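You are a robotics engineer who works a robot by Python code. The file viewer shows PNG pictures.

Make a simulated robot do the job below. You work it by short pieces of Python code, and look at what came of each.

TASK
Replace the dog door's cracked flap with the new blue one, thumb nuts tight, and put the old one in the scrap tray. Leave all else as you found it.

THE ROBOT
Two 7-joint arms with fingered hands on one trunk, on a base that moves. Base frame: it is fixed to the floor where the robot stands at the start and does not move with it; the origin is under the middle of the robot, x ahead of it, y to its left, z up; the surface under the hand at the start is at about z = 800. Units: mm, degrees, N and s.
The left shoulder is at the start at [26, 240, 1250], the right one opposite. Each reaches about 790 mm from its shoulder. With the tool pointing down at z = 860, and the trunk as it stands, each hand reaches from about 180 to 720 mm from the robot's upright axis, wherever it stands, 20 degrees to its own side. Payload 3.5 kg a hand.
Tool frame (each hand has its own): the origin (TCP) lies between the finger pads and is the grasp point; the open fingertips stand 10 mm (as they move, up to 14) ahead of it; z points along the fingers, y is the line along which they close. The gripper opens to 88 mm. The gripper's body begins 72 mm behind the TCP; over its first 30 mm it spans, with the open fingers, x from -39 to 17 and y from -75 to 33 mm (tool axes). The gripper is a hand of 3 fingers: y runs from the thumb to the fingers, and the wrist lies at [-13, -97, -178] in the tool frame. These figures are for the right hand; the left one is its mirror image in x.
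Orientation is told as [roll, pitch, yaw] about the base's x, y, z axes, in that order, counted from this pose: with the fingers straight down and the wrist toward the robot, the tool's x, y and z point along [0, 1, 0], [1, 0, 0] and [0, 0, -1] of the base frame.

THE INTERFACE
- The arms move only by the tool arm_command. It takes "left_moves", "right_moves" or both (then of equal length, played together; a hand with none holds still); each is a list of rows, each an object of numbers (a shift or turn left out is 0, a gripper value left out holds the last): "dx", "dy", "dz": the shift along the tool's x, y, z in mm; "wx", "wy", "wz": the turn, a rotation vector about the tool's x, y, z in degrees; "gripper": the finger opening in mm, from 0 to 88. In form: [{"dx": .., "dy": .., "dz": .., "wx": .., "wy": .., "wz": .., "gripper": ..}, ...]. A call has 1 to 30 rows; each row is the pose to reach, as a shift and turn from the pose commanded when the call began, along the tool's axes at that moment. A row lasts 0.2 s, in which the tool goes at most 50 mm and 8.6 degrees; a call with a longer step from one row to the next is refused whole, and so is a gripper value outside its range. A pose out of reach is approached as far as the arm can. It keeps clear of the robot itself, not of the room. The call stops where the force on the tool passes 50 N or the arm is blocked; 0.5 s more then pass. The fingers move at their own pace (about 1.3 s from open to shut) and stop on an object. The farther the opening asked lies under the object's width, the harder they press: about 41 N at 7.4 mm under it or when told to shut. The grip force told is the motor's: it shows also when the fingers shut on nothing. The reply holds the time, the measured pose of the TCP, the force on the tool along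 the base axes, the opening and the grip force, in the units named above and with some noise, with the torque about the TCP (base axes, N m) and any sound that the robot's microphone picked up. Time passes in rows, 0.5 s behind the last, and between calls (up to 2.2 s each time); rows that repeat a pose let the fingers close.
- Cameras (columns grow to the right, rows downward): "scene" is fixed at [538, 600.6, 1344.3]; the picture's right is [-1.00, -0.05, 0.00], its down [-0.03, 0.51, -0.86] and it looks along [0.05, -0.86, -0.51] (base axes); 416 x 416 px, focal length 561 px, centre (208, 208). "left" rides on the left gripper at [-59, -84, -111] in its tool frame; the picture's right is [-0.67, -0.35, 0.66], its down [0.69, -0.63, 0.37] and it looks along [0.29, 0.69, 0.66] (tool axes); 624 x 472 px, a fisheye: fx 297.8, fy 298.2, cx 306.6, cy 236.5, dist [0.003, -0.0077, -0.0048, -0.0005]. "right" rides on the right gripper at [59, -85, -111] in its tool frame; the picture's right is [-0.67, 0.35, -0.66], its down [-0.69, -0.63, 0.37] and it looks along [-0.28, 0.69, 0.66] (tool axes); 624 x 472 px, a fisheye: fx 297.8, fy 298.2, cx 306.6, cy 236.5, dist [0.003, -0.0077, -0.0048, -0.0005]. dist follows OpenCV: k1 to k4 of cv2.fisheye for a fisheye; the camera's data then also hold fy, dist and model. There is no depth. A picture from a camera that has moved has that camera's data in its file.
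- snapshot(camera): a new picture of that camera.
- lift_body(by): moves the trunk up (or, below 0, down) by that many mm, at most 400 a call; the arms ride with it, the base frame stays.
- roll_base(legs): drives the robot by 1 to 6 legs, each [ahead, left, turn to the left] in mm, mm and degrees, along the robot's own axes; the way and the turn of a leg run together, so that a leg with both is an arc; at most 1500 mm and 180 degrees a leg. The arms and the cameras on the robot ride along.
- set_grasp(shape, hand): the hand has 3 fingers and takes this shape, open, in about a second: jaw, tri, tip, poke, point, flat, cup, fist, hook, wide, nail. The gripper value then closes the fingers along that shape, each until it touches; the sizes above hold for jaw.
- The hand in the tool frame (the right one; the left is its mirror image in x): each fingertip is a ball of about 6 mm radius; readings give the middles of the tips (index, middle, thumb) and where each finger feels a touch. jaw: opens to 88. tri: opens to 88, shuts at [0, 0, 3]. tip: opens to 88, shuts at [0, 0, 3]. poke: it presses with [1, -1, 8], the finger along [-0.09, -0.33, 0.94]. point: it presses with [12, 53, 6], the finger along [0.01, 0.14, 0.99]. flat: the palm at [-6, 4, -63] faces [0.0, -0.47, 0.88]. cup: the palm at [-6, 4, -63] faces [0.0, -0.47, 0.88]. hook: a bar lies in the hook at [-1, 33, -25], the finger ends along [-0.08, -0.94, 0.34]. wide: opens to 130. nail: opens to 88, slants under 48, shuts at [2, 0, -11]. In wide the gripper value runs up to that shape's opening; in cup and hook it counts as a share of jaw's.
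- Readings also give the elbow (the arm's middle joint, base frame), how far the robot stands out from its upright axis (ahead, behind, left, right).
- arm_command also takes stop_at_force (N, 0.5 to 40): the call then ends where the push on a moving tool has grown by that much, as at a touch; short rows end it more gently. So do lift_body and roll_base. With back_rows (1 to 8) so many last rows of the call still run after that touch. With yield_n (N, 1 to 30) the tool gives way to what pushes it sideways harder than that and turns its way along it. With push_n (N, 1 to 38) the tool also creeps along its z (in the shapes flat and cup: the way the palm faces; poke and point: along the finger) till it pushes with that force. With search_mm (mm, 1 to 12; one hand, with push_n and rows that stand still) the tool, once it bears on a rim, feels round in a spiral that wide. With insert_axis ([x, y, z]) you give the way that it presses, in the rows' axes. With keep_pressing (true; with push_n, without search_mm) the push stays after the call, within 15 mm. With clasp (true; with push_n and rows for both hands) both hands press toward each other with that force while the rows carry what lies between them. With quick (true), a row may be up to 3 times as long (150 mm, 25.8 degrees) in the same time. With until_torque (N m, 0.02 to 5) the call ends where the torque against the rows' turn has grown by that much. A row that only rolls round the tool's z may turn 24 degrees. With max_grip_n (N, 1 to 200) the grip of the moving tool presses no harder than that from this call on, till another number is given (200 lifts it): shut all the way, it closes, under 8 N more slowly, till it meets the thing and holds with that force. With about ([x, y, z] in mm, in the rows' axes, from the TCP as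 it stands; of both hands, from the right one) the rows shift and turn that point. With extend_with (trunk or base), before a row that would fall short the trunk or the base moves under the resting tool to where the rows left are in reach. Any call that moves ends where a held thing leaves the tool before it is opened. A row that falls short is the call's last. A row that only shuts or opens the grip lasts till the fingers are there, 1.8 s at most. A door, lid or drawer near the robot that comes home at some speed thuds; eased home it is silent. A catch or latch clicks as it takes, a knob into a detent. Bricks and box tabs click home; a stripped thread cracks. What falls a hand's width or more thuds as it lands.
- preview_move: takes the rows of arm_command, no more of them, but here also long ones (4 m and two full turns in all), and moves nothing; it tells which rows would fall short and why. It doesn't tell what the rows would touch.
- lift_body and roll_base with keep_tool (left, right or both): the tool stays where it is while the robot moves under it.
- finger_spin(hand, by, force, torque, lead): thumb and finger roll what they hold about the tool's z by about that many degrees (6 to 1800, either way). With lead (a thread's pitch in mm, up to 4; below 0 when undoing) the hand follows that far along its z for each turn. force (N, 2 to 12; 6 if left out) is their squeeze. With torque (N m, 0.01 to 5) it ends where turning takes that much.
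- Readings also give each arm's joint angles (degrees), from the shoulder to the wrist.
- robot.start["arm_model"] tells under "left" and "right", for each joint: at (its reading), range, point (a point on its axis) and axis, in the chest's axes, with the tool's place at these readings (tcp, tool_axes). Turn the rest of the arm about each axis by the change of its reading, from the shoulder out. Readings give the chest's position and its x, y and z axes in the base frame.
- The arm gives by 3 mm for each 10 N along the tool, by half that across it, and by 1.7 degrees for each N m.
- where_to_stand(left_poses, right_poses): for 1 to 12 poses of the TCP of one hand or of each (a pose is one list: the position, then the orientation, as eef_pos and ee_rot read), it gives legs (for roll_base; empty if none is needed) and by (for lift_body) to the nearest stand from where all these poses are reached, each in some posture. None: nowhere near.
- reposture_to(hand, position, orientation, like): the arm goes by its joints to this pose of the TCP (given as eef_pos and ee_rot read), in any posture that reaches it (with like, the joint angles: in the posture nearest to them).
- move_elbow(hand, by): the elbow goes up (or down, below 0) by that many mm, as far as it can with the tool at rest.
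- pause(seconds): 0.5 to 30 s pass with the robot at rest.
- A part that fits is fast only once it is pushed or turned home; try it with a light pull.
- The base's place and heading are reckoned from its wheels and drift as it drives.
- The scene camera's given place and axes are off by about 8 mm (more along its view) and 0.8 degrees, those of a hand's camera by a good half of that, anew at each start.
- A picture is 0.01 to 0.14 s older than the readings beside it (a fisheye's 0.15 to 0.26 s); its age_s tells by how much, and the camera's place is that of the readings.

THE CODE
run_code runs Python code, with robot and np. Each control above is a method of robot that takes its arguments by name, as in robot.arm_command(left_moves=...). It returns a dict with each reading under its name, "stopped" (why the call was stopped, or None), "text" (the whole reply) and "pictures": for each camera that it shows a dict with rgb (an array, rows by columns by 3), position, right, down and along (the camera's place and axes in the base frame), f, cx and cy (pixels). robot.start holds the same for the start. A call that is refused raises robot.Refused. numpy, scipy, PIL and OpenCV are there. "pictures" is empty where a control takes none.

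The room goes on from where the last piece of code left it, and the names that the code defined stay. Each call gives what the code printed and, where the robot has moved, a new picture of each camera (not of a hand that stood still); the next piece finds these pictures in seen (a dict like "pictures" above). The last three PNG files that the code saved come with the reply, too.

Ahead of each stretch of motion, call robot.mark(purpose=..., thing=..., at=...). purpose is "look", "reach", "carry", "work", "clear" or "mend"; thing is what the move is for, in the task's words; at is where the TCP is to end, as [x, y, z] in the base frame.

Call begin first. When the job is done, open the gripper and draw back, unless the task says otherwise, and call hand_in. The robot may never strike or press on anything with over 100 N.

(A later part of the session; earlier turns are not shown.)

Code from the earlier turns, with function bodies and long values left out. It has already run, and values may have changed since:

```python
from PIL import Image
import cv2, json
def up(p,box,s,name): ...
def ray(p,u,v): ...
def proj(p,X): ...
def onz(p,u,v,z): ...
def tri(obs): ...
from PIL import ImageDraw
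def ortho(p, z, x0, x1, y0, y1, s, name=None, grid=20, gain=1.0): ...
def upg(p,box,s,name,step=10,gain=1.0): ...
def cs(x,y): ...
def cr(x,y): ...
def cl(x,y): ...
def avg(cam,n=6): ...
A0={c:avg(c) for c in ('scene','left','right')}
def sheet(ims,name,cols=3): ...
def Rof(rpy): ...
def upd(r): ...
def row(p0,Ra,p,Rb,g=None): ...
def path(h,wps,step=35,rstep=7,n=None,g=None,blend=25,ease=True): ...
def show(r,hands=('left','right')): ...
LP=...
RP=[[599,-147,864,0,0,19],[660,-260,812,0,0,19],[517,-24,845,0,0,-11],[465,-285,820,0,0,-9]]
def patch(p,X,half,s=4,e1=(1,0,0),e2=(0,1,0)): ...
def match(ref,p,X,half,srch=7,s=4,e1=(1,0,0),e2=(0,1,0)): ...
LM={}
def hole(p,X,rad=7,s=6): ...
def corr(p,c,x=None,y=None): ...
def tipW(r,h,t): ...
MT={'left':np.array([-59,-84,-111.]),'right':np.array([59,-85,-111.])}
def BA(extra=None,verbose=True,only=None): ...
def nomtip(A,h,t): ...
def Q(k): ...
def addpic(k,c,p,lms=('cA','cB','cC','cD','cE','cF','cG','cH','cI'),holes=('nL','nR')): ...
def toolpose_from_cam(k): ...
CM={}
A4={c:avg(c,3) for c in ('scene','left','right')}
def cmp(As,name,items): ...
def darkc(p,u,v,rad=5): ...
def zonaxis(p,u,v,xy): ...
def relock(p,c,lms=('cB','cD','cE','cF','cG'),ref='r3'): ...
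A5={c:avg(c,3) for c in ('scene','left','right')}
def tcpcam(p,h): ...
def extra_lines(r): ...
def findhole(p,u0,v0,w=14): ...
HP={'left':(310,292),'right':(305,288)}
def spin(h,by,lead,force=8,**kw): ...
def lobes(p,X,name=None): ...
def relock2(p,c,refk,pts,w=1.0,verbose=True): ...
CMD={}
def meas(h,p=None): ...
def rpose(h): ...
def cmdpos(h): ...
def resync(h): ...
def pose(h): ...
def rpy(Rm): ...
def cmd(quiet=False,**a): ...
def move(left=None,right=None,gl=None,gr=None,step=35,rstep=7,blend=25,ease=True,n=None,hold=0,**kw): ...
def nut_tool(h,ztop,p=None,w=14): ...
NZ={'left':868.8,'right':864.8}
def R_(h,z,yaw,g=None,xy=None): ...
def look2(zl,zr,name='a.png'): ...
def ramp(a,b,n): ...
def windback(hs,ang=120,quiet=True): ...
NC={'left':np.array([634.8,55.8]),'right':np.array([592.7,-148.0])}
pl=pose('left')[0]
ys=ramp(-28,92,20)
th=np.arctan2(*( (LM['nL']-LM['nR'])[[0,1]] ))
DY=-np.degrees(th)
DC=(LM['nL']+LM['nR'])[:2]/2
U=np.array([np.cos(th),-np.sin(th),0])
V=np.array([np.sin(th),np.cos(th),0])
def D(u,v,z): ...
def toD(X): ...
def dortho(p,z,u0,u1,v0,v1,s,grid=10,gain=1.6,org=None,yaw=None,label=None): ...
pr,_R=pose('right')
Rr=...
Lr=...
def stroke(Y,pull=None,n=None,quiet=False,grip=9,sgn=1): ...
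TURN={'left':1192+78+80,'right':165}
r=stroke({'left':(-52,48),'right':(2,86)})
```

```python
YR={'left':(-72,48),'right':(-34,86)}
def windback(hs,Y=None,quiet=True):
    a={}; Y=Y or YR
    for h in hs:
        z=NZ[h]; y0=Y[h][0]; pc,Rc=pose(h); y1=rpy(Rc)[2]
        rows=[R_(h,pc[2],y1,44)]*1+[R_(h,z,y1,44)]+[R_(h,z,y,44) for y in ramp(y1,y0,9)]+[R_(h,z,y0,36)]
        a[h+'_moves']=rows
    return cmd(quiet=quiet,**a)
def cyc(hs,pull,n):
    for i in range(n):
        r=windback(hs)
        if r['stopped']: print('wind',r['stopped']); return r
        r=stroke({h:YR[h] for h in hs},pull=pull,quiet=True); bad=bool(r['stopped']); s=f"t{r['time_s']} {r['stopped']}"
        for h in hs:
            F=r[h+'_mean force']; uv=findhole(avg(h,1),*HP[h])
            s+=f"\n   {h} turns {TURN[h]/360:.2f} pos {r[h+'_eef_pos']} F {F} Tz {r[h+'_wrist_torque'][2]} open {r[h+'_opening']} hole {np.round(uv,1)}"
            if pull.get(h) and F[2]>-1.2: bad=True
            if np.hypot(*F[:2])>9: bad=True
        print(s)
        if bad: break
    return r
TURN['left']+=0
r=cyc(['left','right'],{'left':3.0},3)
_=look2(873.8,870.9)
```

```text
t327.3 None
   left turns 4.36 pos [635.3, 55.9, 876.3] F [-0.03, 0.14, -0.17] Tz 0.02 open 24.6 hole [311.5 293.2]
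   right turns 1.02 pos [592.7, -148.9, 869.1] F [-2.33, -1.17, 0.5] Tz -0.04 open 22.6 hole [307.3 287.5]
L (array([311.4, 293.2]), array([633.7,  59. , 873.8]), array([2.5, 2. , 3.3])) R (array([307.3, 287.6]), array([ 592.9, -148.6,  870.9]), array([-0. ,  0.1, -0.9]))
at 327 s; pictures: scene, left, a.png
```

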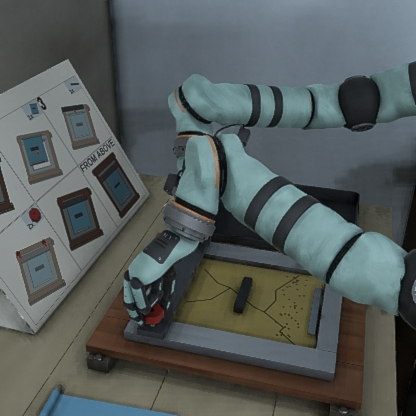

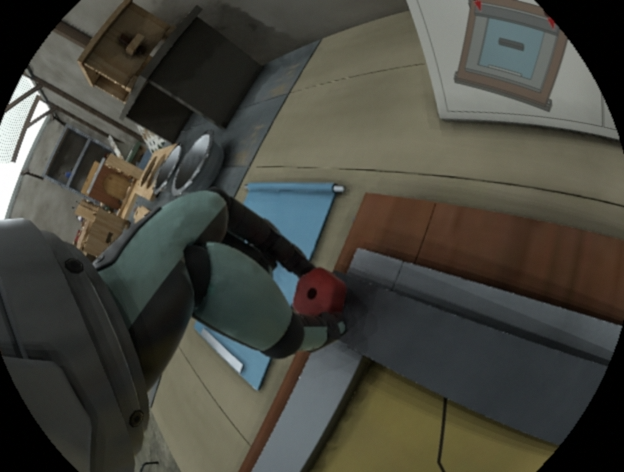

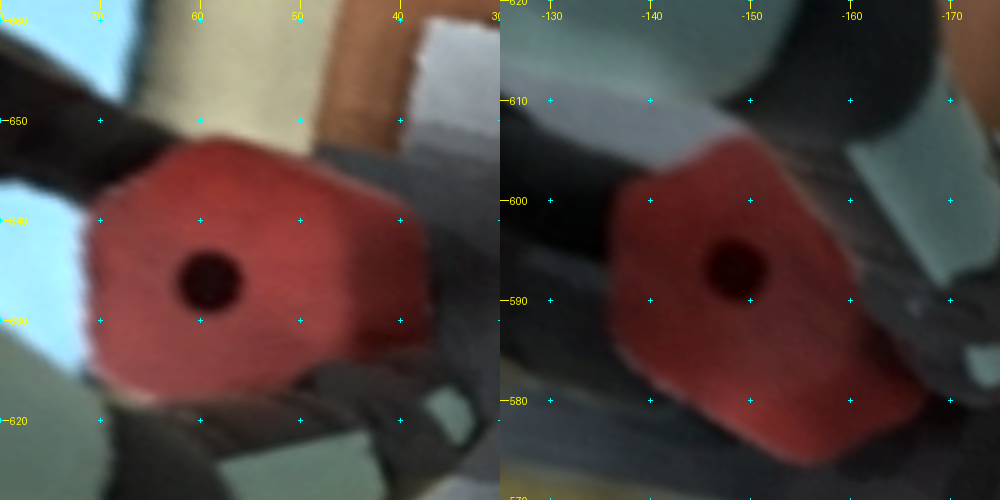

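```python
def both(Lr=None,Rr=None,dl=0,dr=0,**kw):
    Lr=[{}]*dl+list(Lr); Rr=[{}]*dr+list(Rr); n=max(len(Lr),len(Rr))
    Lr+= [Lr[-1]]*(n-len(Lr)); Rr+=[Rr[-1]]*(n-len(Rr))
    z=lambda w: w if w else dict(dx=0.)
    return cmd(left_moves=[z(w) for w in Lr],right_moves=[z(w) for w in Rr],**kw)
def windrows(h,y0=None):
    z=NZ[h]; y0=YR[h][0] if y0 is None else y0; pc,Rc=pose(h); y1=rpy(Rc)[2]
    return [R_(h,pc[2],y1,44),R_(h,z,y1,44)]+[R_(h,z,y,44) for y in ramp(y1,y0,9)]+[R_(h,z,y0,36)]
NLP=D(-255,220,0)[:2]; print(NLP)
robot.mark(purpose='carry',thing='left thumb nut',at=[NLP[0],NLP[1],814])
pl=pose('left')[0]
Lr=[R_('left',z,48) for z in (880,886)]
p0,Ra=pose('left'); CMD['left']=(np.array([*NC['left'],886.]),Ra)
rest=path('left',[([*NC['left'],912],[0,0,44]),([NLP[0]+15,NLP[1]-10,885],[0,0,-5]),([*NLP,828],[0,0,-11])],step=30,rstep=6,blend=30)
CMD['left']=(p0,Ra)
for w in rest: w['dz']-= (886-p0[2])
Lr+=rest; print(len(Lr))
r=both(Lr,windrows('right'),dr=7)
print(r['left_elbow'])
```

```text
[408.52416248 220.80133221]
17
t 328.9 stopped: stopped in row 7 (left hand): the held thing left the tool; the commanded pose is now the measured one
  left [611.5, 74.2, 909.0] [-0.2, -0.4, 37.9] F [-0.4, 0.6, -0.2] T [0.01, -0.05, 0.02] open 7.8 grip 0.0
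  right [592.8, -149.1, 869.1] [0.4, -0.4, 86.5] F [-3.0, 0.2, 0.6] T [-0.01, -0.02, -0.03] open 22.6 grip 9.2
  | right_touch: [[3.2, 13.9, 3.3], [-6.5, 13.0, 3.6], [0.3, -14.1, 3.1]]
  | stopped in row 7 (left hand): the held thing left the tool; the commanded pose is now the measured one
[316.1, 196.8, 984.2]
at 329 s; pictures: scene, left
```

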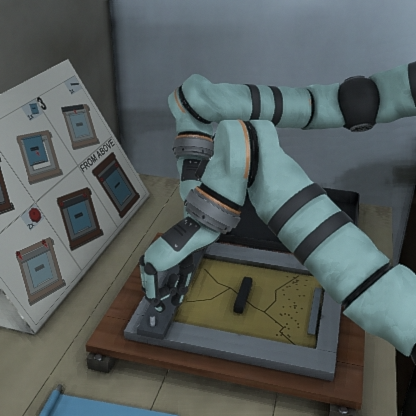

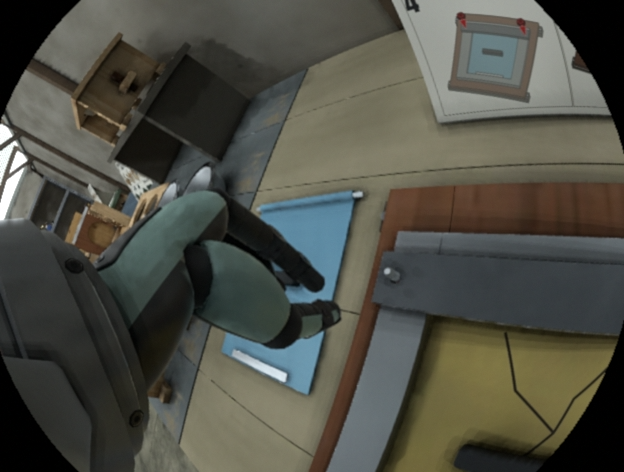

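```python
print(r['text'])
C1={c:avg(c,3) for c in ('scene','left','right')}
for c,n in (('scene','a'),('left','b'),('right','c')):
    p=C1[c]; upg(p,(0,0,p['rgb'].shape[1],p['rgb'].shape[0]),2.6,n+'.png',50,1.6)
    f=p['rgb'].astype(float); m=((f[...,0]>1.7*f[...,1])&(f[...,0]>1.7*f[...,2])&(f[...,0]>35)&(f[...,1]<1.25*f[...,2]+3)).astype(np.uint8)
    n_,lab,st,cen=cv2.connectedComponentsWithStats(m)
    print(c,[(cen[i].round(),st[i,4]) for i in range(1,n_) if st[i,4]>3])
```

```text
time_s: 328.9
left_eef_pos: [611.5, 74.2, 909.0]
left_ee_rot: [-0.2, -0.4, 37.9]
left_ft_force: [-0.4, 0.6, -0.2]
left_wrist_torque: [0.01, -0.05, 0.02]
left_opening: 7.8
left_gripper_force: 0.0
left_shape: tip
left_fingertips: [[-0.8, 10.7, 3.7], [6.7, -3.2, -39.9], [0.0, -10.7, 2.4]]
left_joint angles: [61.1, 4.1, -22.4, 74.5, 40.0, -133.6, 115.6]
left_elbow: [316.1, 196.8, 984.2]
right_eef_pos: [592.8, -149.1, 869.1]
right_ee_rot: [0.4, -0.4, 86.5]
right_ft_force: [-3.0, 0.2, 0.6]
right_wrist_torque: [-0.01, -0.02, -0.03]
right_opening: 22.6
right_gripper_force: 9.2
right_shape: jaw
right_fingertips: [[5.0, 18.0, 2.9], [-8.6, 17.2, 3.9], [0.6, -17.7, 2.7]]
right_touch: [[3.2, 13.9, 3.3], [-6.5, 13.0, 3.6], [0.3, -14.1, 3.1]]
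right_joint angles: [61.7, 32.6, -29.8, 60.0, 113.7, -98.6, -33.4]
right_elbow: [326.0, -333.9, 1025.1]
left joints allow a turn about the tool's z of: [140.0, -50.0]
right joints allow a turn about the tool's z of: [140.0, -30.0]
trunk travel left (down, up): [-227.0, 227.0]
robot x, y, heading: [-1.5, -0.6, 0.1]
stands out: [659.0, 241.0, 304.0, 414.0]
chest position: [16.0, -2.1, 1150.0]
chest axes: [[0.99, 0.0005, -0.1411], [-0.0002, 1.0, 0.0021], [0.1411, -0.0021, 0.99]]
stopped in row 7 (left hand): the held thing left the tool; the commanded pose is now the measured one
scene [(array([ 61., 204.]), np.int32(11)), (array([ 35., 214.]), np.int32(99)), (array([ 43., 242.]), np.int32(5)), (array([ 19., 255.]), np.int32(17))]
left [(array([463.,  19.]), np.int32(53)), (array([522.,  25.]), np.int32(62))]
right [(array([414., 136.]), np.int32(18)), (array([300., 285.]), np.int32(1582))]
at 330 s; pictures: a.png, b.png, c.png
```

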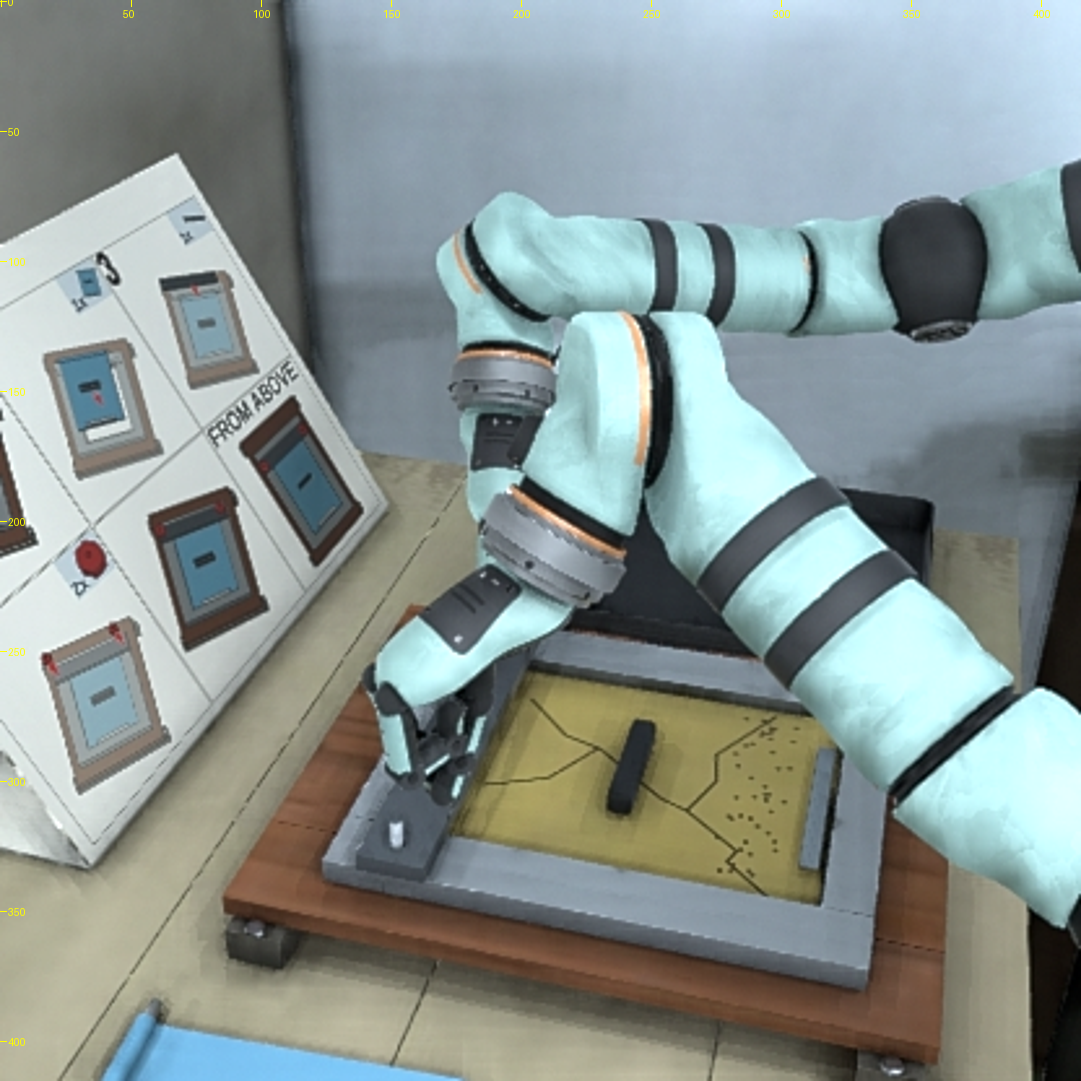

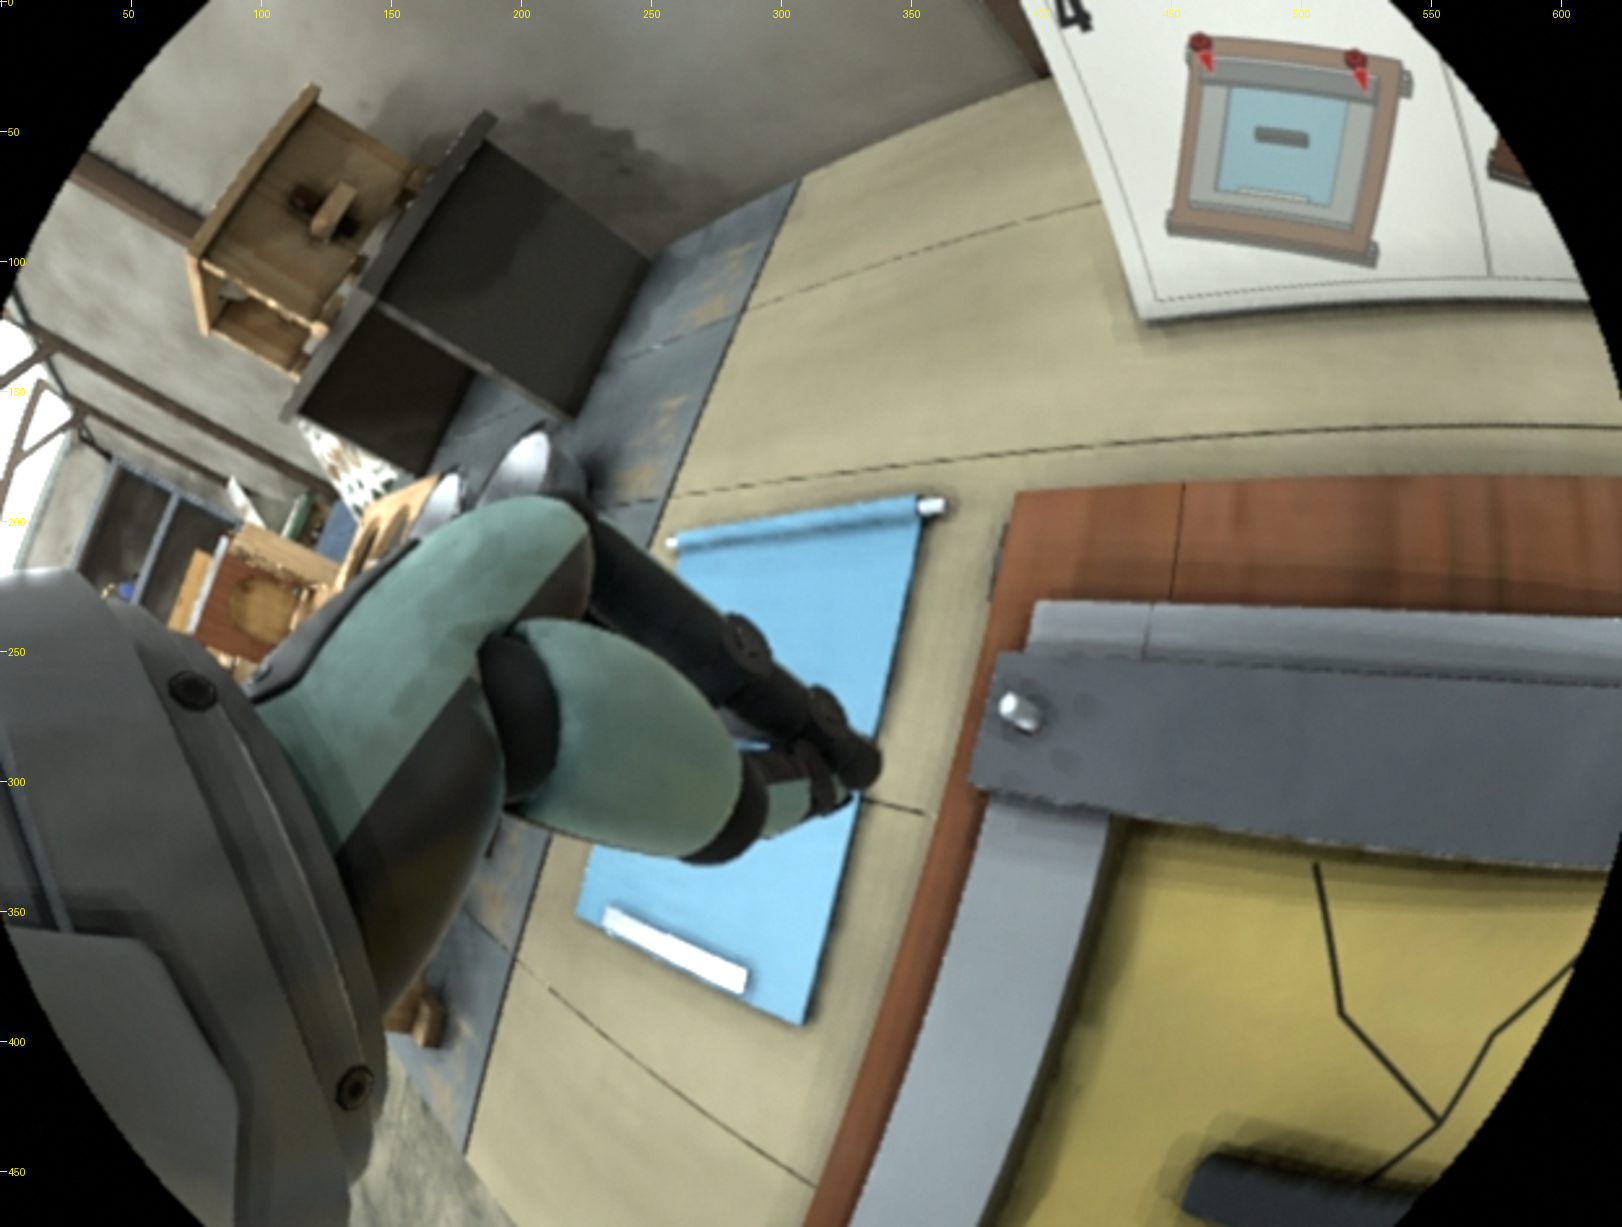

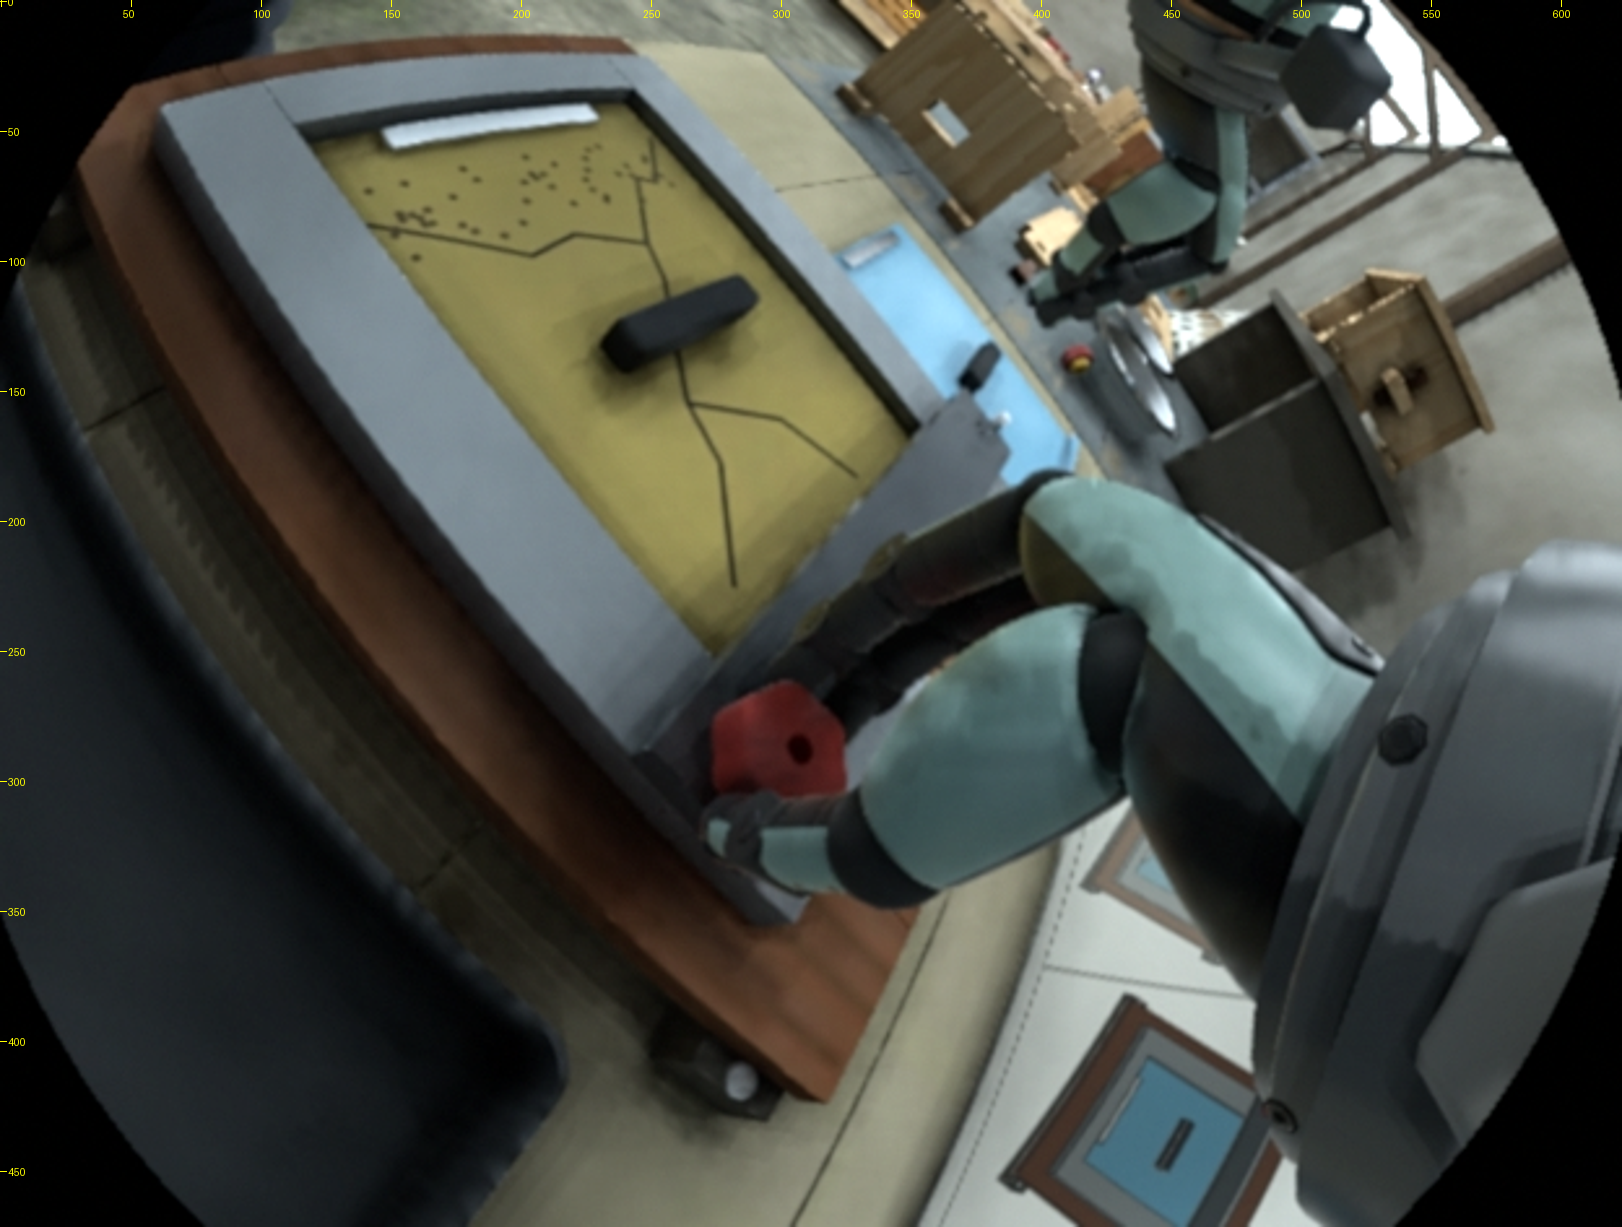

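```python
q=corr(C1['right'],'right')
for z in (830,815,810,800,780,750,700): print(z,onz(q,414,137.5,z).round(), toD(onz(q,414,137.5,z)))
print(q['position'])
C2=avg('right',6)
upg(C2,(380,100,470,190),12,'a.png',10,1.6)
ql=corr(C1['left'],'left')
print([ (z,proj(ql,onz(q,414,137.5,z)).round()) for z in (830,810,780,750)])
sheet([ortho(corr(p,'left'),797,350,1100,250,1000,1.0,None,50,1.6) for p in (C1['left'],A5['left'],A4['left'],A0['left'])],'b.png',2)
sheet([ortho(p,797,350,1100,250,1000,1.0,None,50,1.6) for p in (q,corr(_[1],'right'))],'c.png',2)
```

```text
830 [730. 338. 830.] [ 35.9 399.2 830. ]
815 [750. 395. 815.] [ 44.2 459.2 815. ]
810 [757. 414. 810.] [ 47.  479.2 810. ]
800 [770. 452. 800.] [ 52.6 519.2 800. ]
780 [797. 528. 780.] [ 63.7 599.2 780. ]
750 [838. 642. 750.] [ 80.4 719.2 750. ]
700 [905. 832. 700.] [108.1 919.2 700. ]
[ 527.05669967 -232.79660762  979.91494983]
[(830, array([220., 230.])), (810, array([210., 228.])), (780, array([200., 225.])), (750, array([193., 224.]))]
at 330 s; pictures: a.png, b.png, c.png
```

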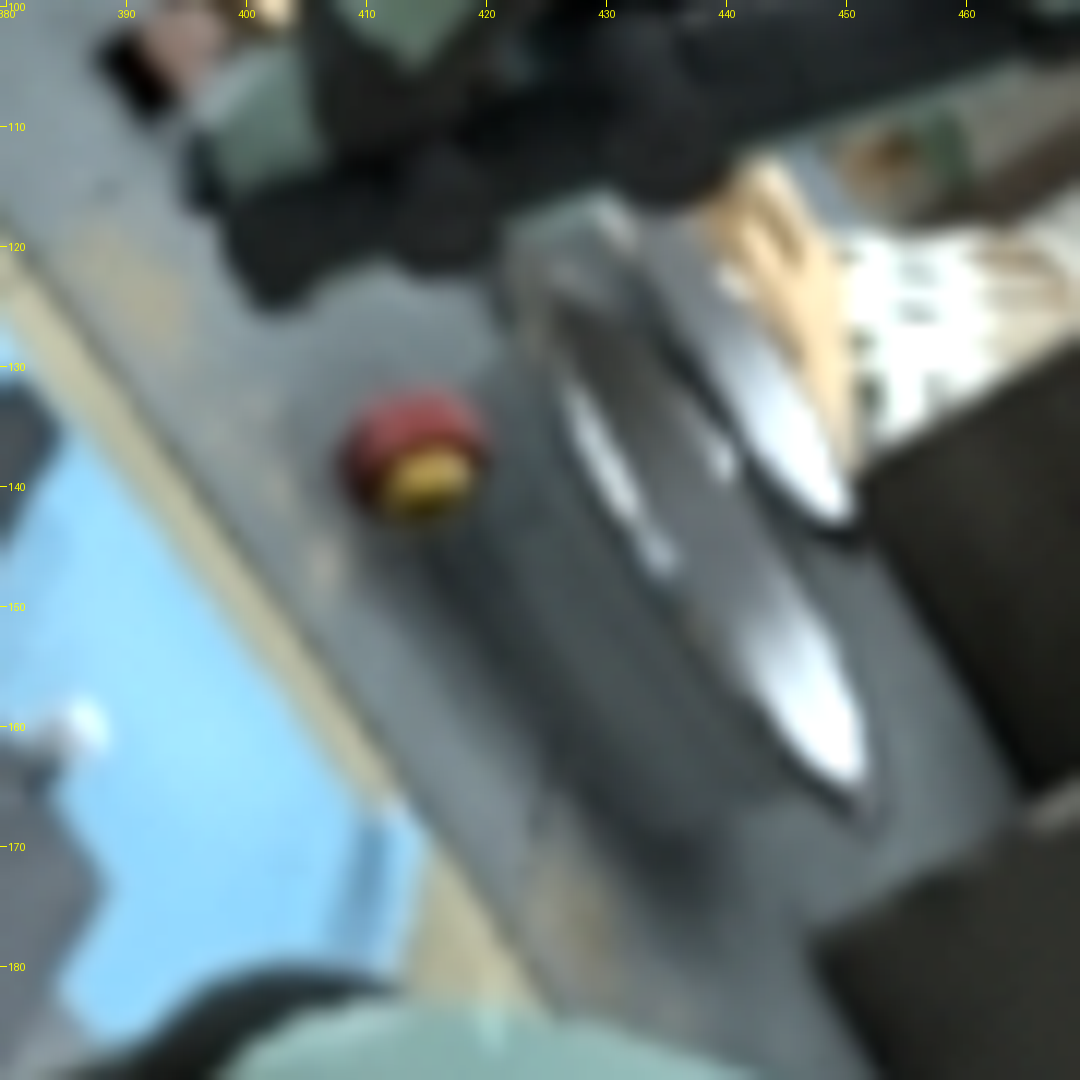

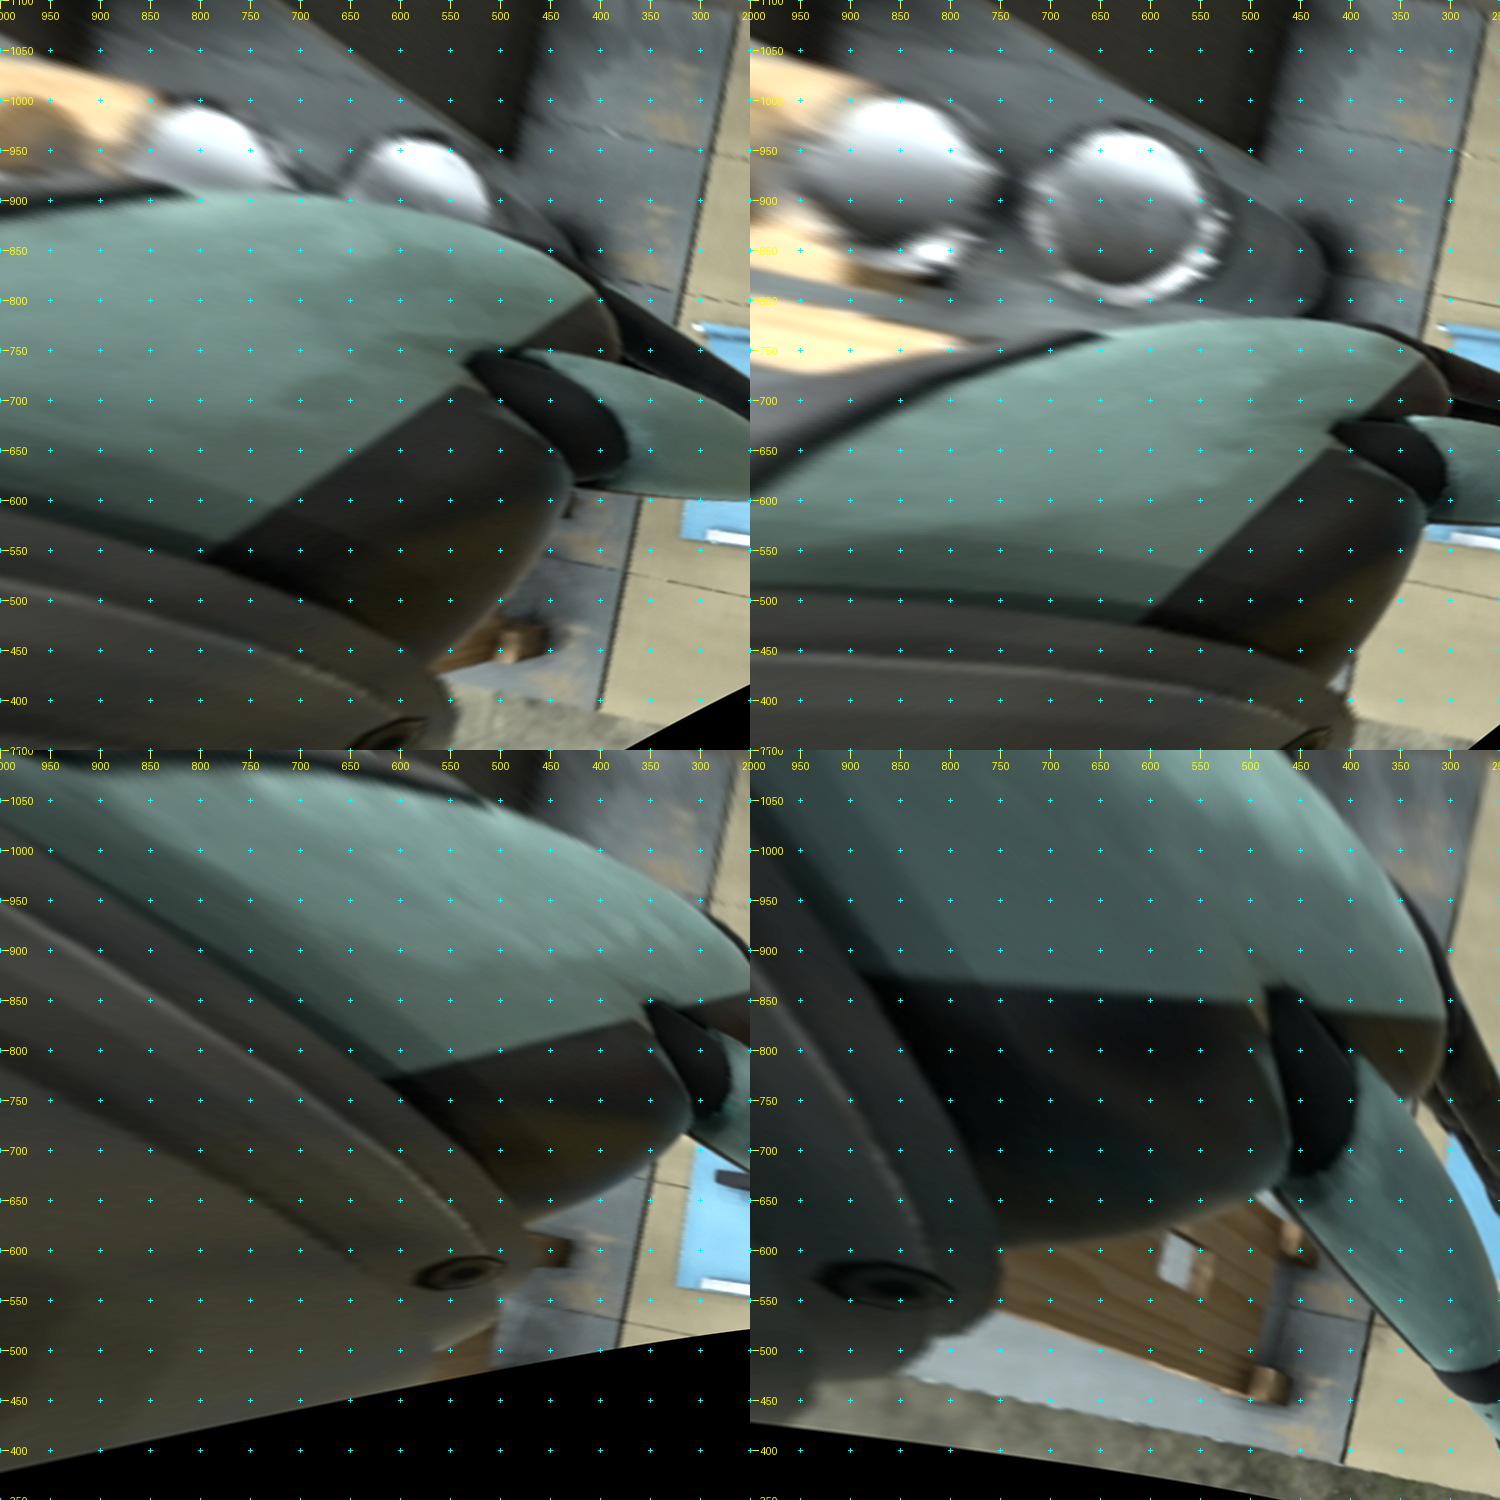

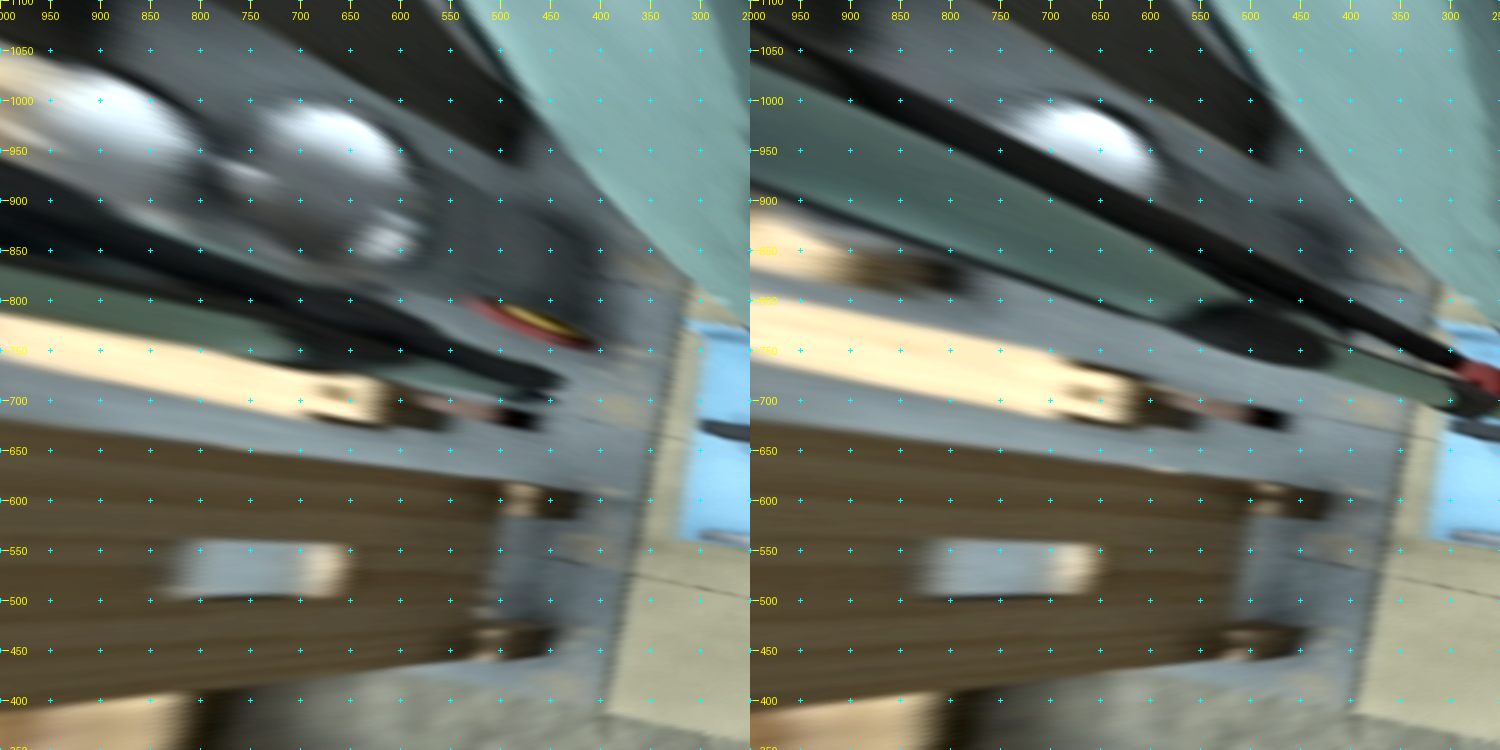

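```python
ZF=lambda C,Qq,X:[np.array([(X['nL'][2]-872.3)/.3,(X['nR'][2]-872.3)/.3])]
o=BA(extra=ZF,only=['nL','nR','nL2','nR2','cA','cJ','cK'])
DC=(LM['nL']+LM['nR'])[:2]/2
NX=onz(corr(C1['right'],'right'),414,137.5,813); print(NX)
def campose(h,P,rp):
    Rt=Rof(rp); M=Rt@CM[h]; p=dict(A0[h]); p.update(position=np.array(P)+Rt@MT[h],right=M[:,0],down=M[:,1],along=M[:,2]); return corr(p,h)
CMD['left']=None; p0,Ra=pose('left')
for P,rp in (([640,300,930],[0,0,35]),([660,350,920],[0,0,35]),([660,350,920],[0,-15,35]),([680,370,900],[0,-20,30]),([640,330,930],[0,0,50]),([700,400,900],[0,-20,20]),([755,415,815],[0,0,20]),([755,415,815],[0,-20,20])):
    print(P,rp,proj(campose('left',P,rp),NX).round(),robot.preview_move(left_moves=[row(p0,Ra,P,Rof(rp))])['text'].split('\n')[0][:260])
print(robot.where_to_stand(left_poses=[[755,415,812,0,0,20],[760,440,830,0,0,20],[760,415,880,0,0,20]])['text'])
print(robot.where_to_stand(left_poses=[[755,415,812,0,0,20],[760,440,830,0,0,20],[760,415,880,0,0,20]]+LP,right_poses=RP)['text'])
```

```text
rms px 0.23708942778667447
scene [ 3.22 -5.03 -4.74  0.26 -0.06 -0.62]
left [-1.46 -1.39 -4.93  0.09  0.28 -0.02]
right [-1.13 -0.8  -3.66 -0.31 -0.    0.31]
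cA [488.7   1.3 837.5] [0.6 0.6 0.4]
cJ [540.3 160.5 802.3] [0.8 0.9 0.8]
cK [626.9 147.4 800.7] [0.8 0.9 0.8]
nL [634.7  55.6 872.2] [0.6 0.6 0.3]
nR [ 592.9 -147.8  872.3] [0.6 0.6 0.3]
nR2 [ 593.  -148.1  872.8] [0.7 0.7 0.5]
nL2 [635.1  55.7 875.6] [0.6 0.6 0.6]
[757.44528868 416.33674787 813.        ]
[640, 300, 930] [0, 0, 35] [311. 227.] every row is in reach
[660, 350, 920] [0, 0, 35] [340. 230.] every row is in reach
[660, 350, 920] [0, -15, 35] [368. 259.] every row is in reach
[680, 370, 900] [0, -20, 30] [370. 277.] every row is in reach
[640, 330, 930] [0, 0, 50] [357. 199.] every row is in reach
[700, 400, 900] [0, -20, 20] [385. 294.] every row is in reach
[755, 415, 815] [0, 0, 20] [316. 291.] left hand would fall short: row 1 (row 1: the arm is stretched; short by 69.0 mm and 3.0 degrees; the last pose is in reach with the trunk moved by -150.0 mm; with extend_with the robot looks for a place from which the rows are in reach)
[755, 415, 815] [0, -20, 20] [317. 292.] every row is in reach
legs: [[150.0, 0.0, 0.0]]
by: -100.0
legs: [[150.0, 150.0, 0.0]]
by: 0.0
at 330 s; pictures: scene, left
```

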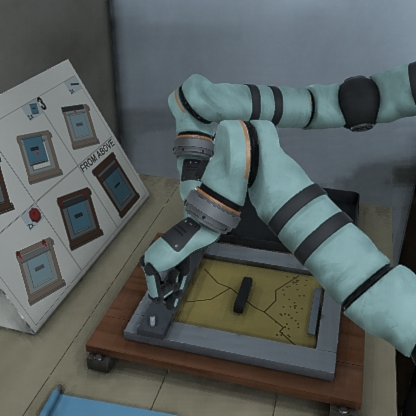

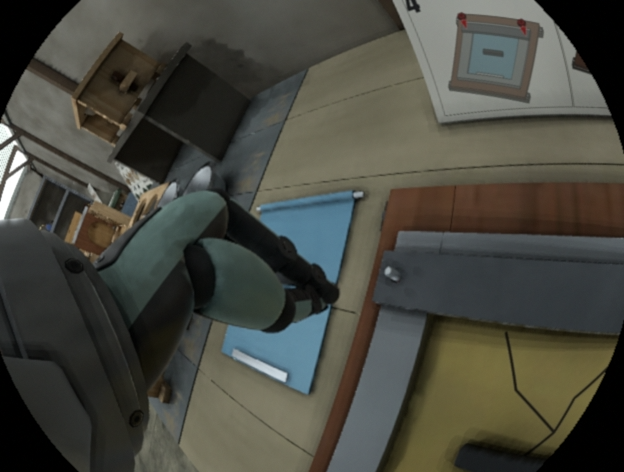

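```python
robot.mark(purpose='mend',thing='left thumb nut',at=[675,350,920])
r=upd(robot.set_grasp(shape='jaw',hand='left')); CMD['left']=None; CMD['right']=(np.array([*NC['right'],NZ['right']]),Rof([0,0,86]))
print(cmdpos('right'),CMD['right'][0])
Lr=path('left',[([630,200,935],[0,-6,33]),([675,350,920],[0,-18,28])],step=32,g=70)
r=both(Lr,windrows('right'),dr=3); print(r['left_elbow'],r['left_joint angles'])
E1=avg('left',4); q=corr(E1,'left'); u,v=proj(q,NX); u=int(u);v=int(v)
upg(E1,(u-50,v-50,u+50,v+50),9,'a.png',10,1.7)
ortho(q,800,660,900,300,540,4,'b.png',20,1.7)
```

```text
[ 592.53383169 -148.24044392  869.55318929] [ 592.7        -148.          870.06666667]
t 336.6 stopped: None
  left [674.0, 349.3, 918.4] [0.3, -18.1, 28.0] F [0.1, 0.1, -0.1] T [0.0, -0.04, -0.01] open 67.7 grip 0.0
  right [591.5, -147.0, 869.4] [0.1, 0.3, -33.4] F [-0.1, 0.3, 0.3] T [0.0, 0.03, 0.03] open 36.3 grip 0.1
[273.8, 400.6, 1001.6] [49.4, 43.2, -24.9, 82.7, 34.6, -86.5, 82.0]
at 337 s; pictures: scene, right, left, a.png, b.png
```

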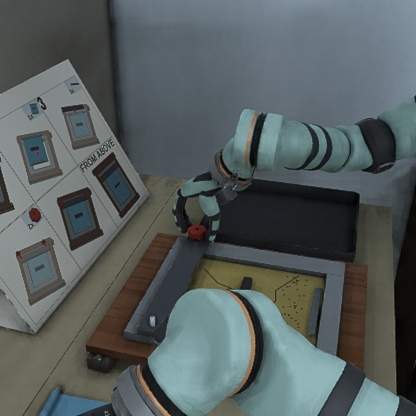

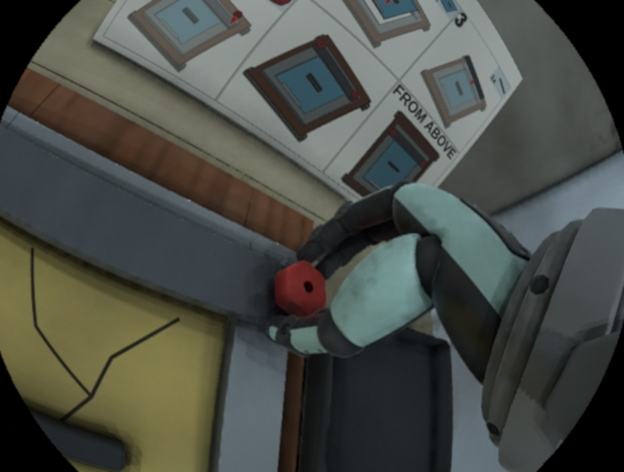

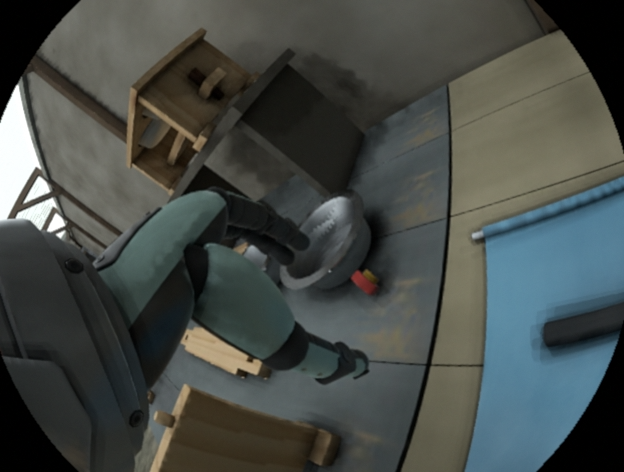

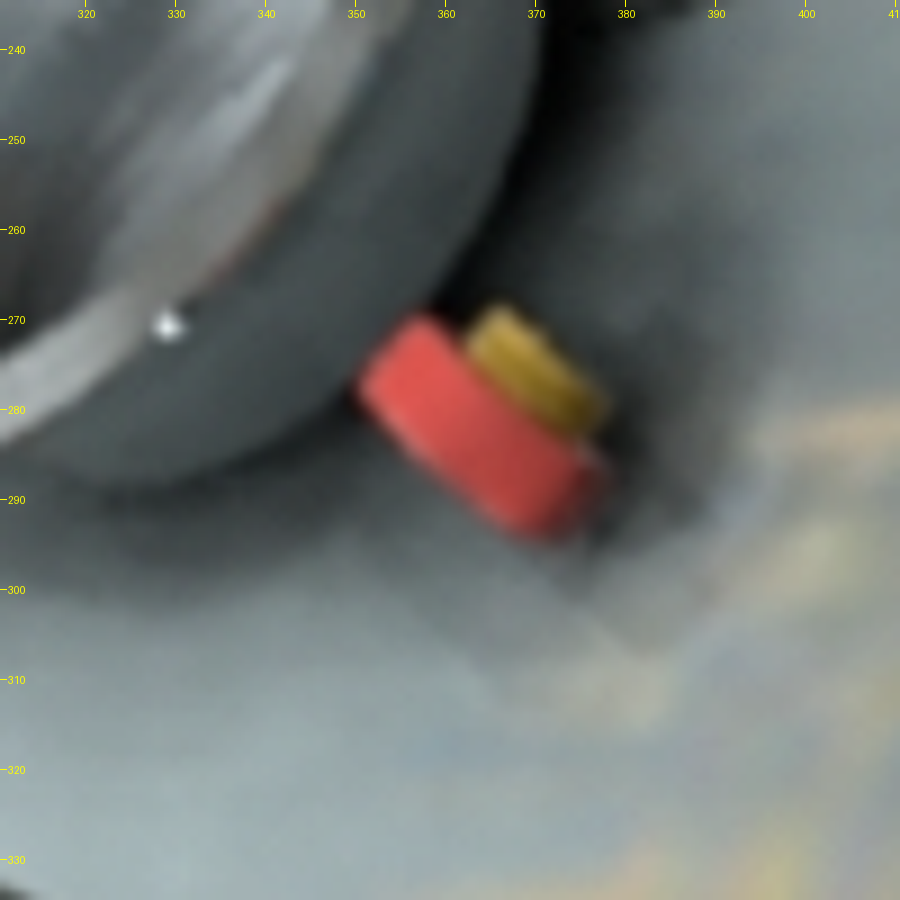

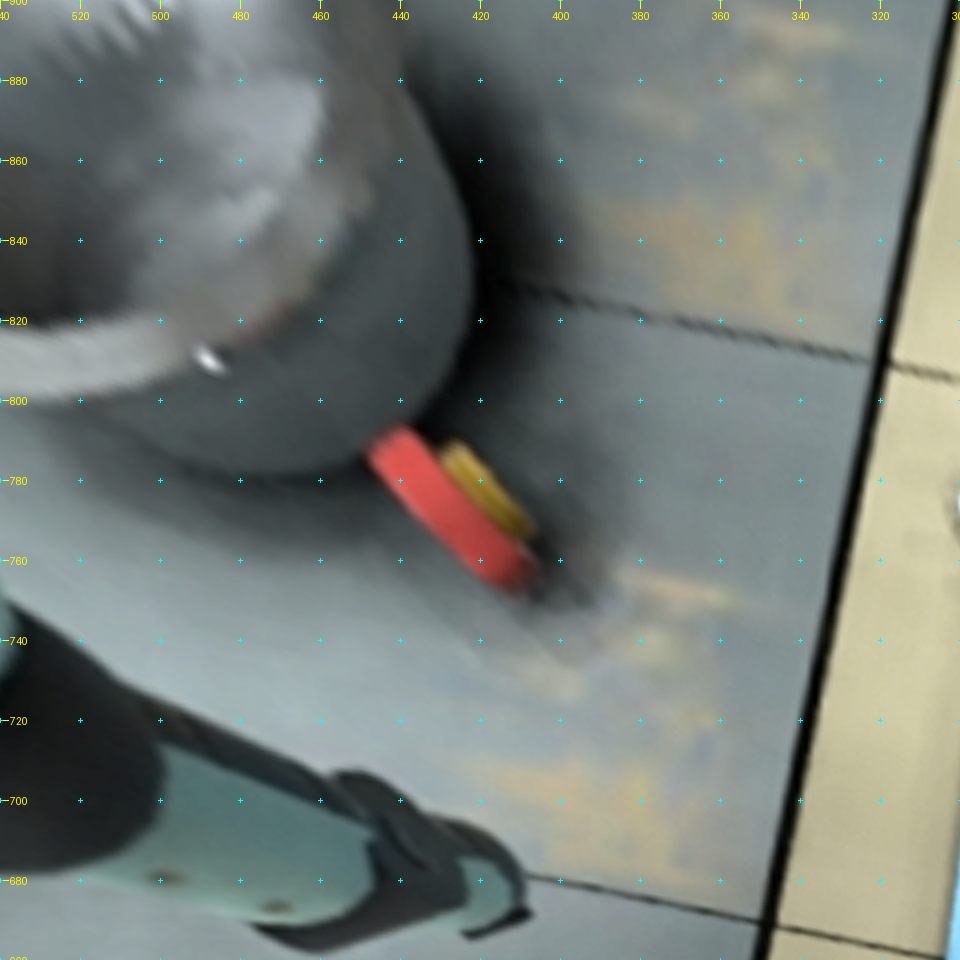

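```python
qr=corr(C2,'right'); q=corr(E1,'left')
K,res=tri([(q,364.3,282.3),(qr,413.8,137.0)]); print('knob',K,res)
print('hub face',tri([(q,372,274.5),(qr,415,139.6)]))
for z in (811,813,815):
    print(z,onz(q,364.3,282.3,z).round(1),onz(q,372,274.5,z).round(1),onz(q,360.3,286.3,z).round(1))
# wire model overlay
def ring(C,ax,r,n=60,hexa=None):
    ax=np.array(ax,float); ax/=np.linalg.norm(ax); a=np.cross(ax,[0,0,1.]) if abs(ax[2])<.9 else np.array([1.,0,0]); a/=np.linalg.norm(a); b=np.cross(ax,a)
    t=np.linspace(0,2*np.pi,n); return C+r*(np.cos(t)[:,None]*a+np.sin(t)[:,None]*b)
def overlay(p,curves,box,s,gain=1.7):
    im=upg(p,box,s,None,10,gain); d=ImageDraw.Draw(im)
    for c in curves:
        uv=proj(p,c); d.line([((u-box[0]+.5)*s,(v-box[1]+.5)*s) for u,v in uv],fill='cyan')
    return im
K=onz(q,364.3,282.3,813); az=np.radians(-48); AX=np.array([np.cos(az),np.sin(az),0])
cv=[ring(K-5.5*AX,AX,14),ring(K+5.5*AX,AX,14),ring(K+11.5*AX,AX,9)]
bowl=[ring(np.array([838,478,800.]),[0,0,1],57),ring(np.array([838,478,840.]),[0,0,1],57)]
sheet([overlay(q,cv,(340,255,390,305),12),overlay(qr,cv,(398,122,428,152),20),overlay(q,bowl,(270,180,390,300),5),overlay(qr,bowl,(390,105,470,185),7.5)],'a.png',2)
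```

```text
knob [755.4 410.1 815.9] [1.7 1.7]
hub face (array([758.9, 399.1, 817.7]), array([2.4, 2.4]))
811 [761.8 415.2 811. ] [768.  405.8 811. ] [758.6 420.2 811. ]
813 [760.1 413.4 813. ] [766.2 404.  813. ] [757.  418.3 813. ]
815 [758.4 411.6 815. ] [764.4 402.3 815. ] [755.3 416.4 815. ]
at 337 s; pictures: a.png
```

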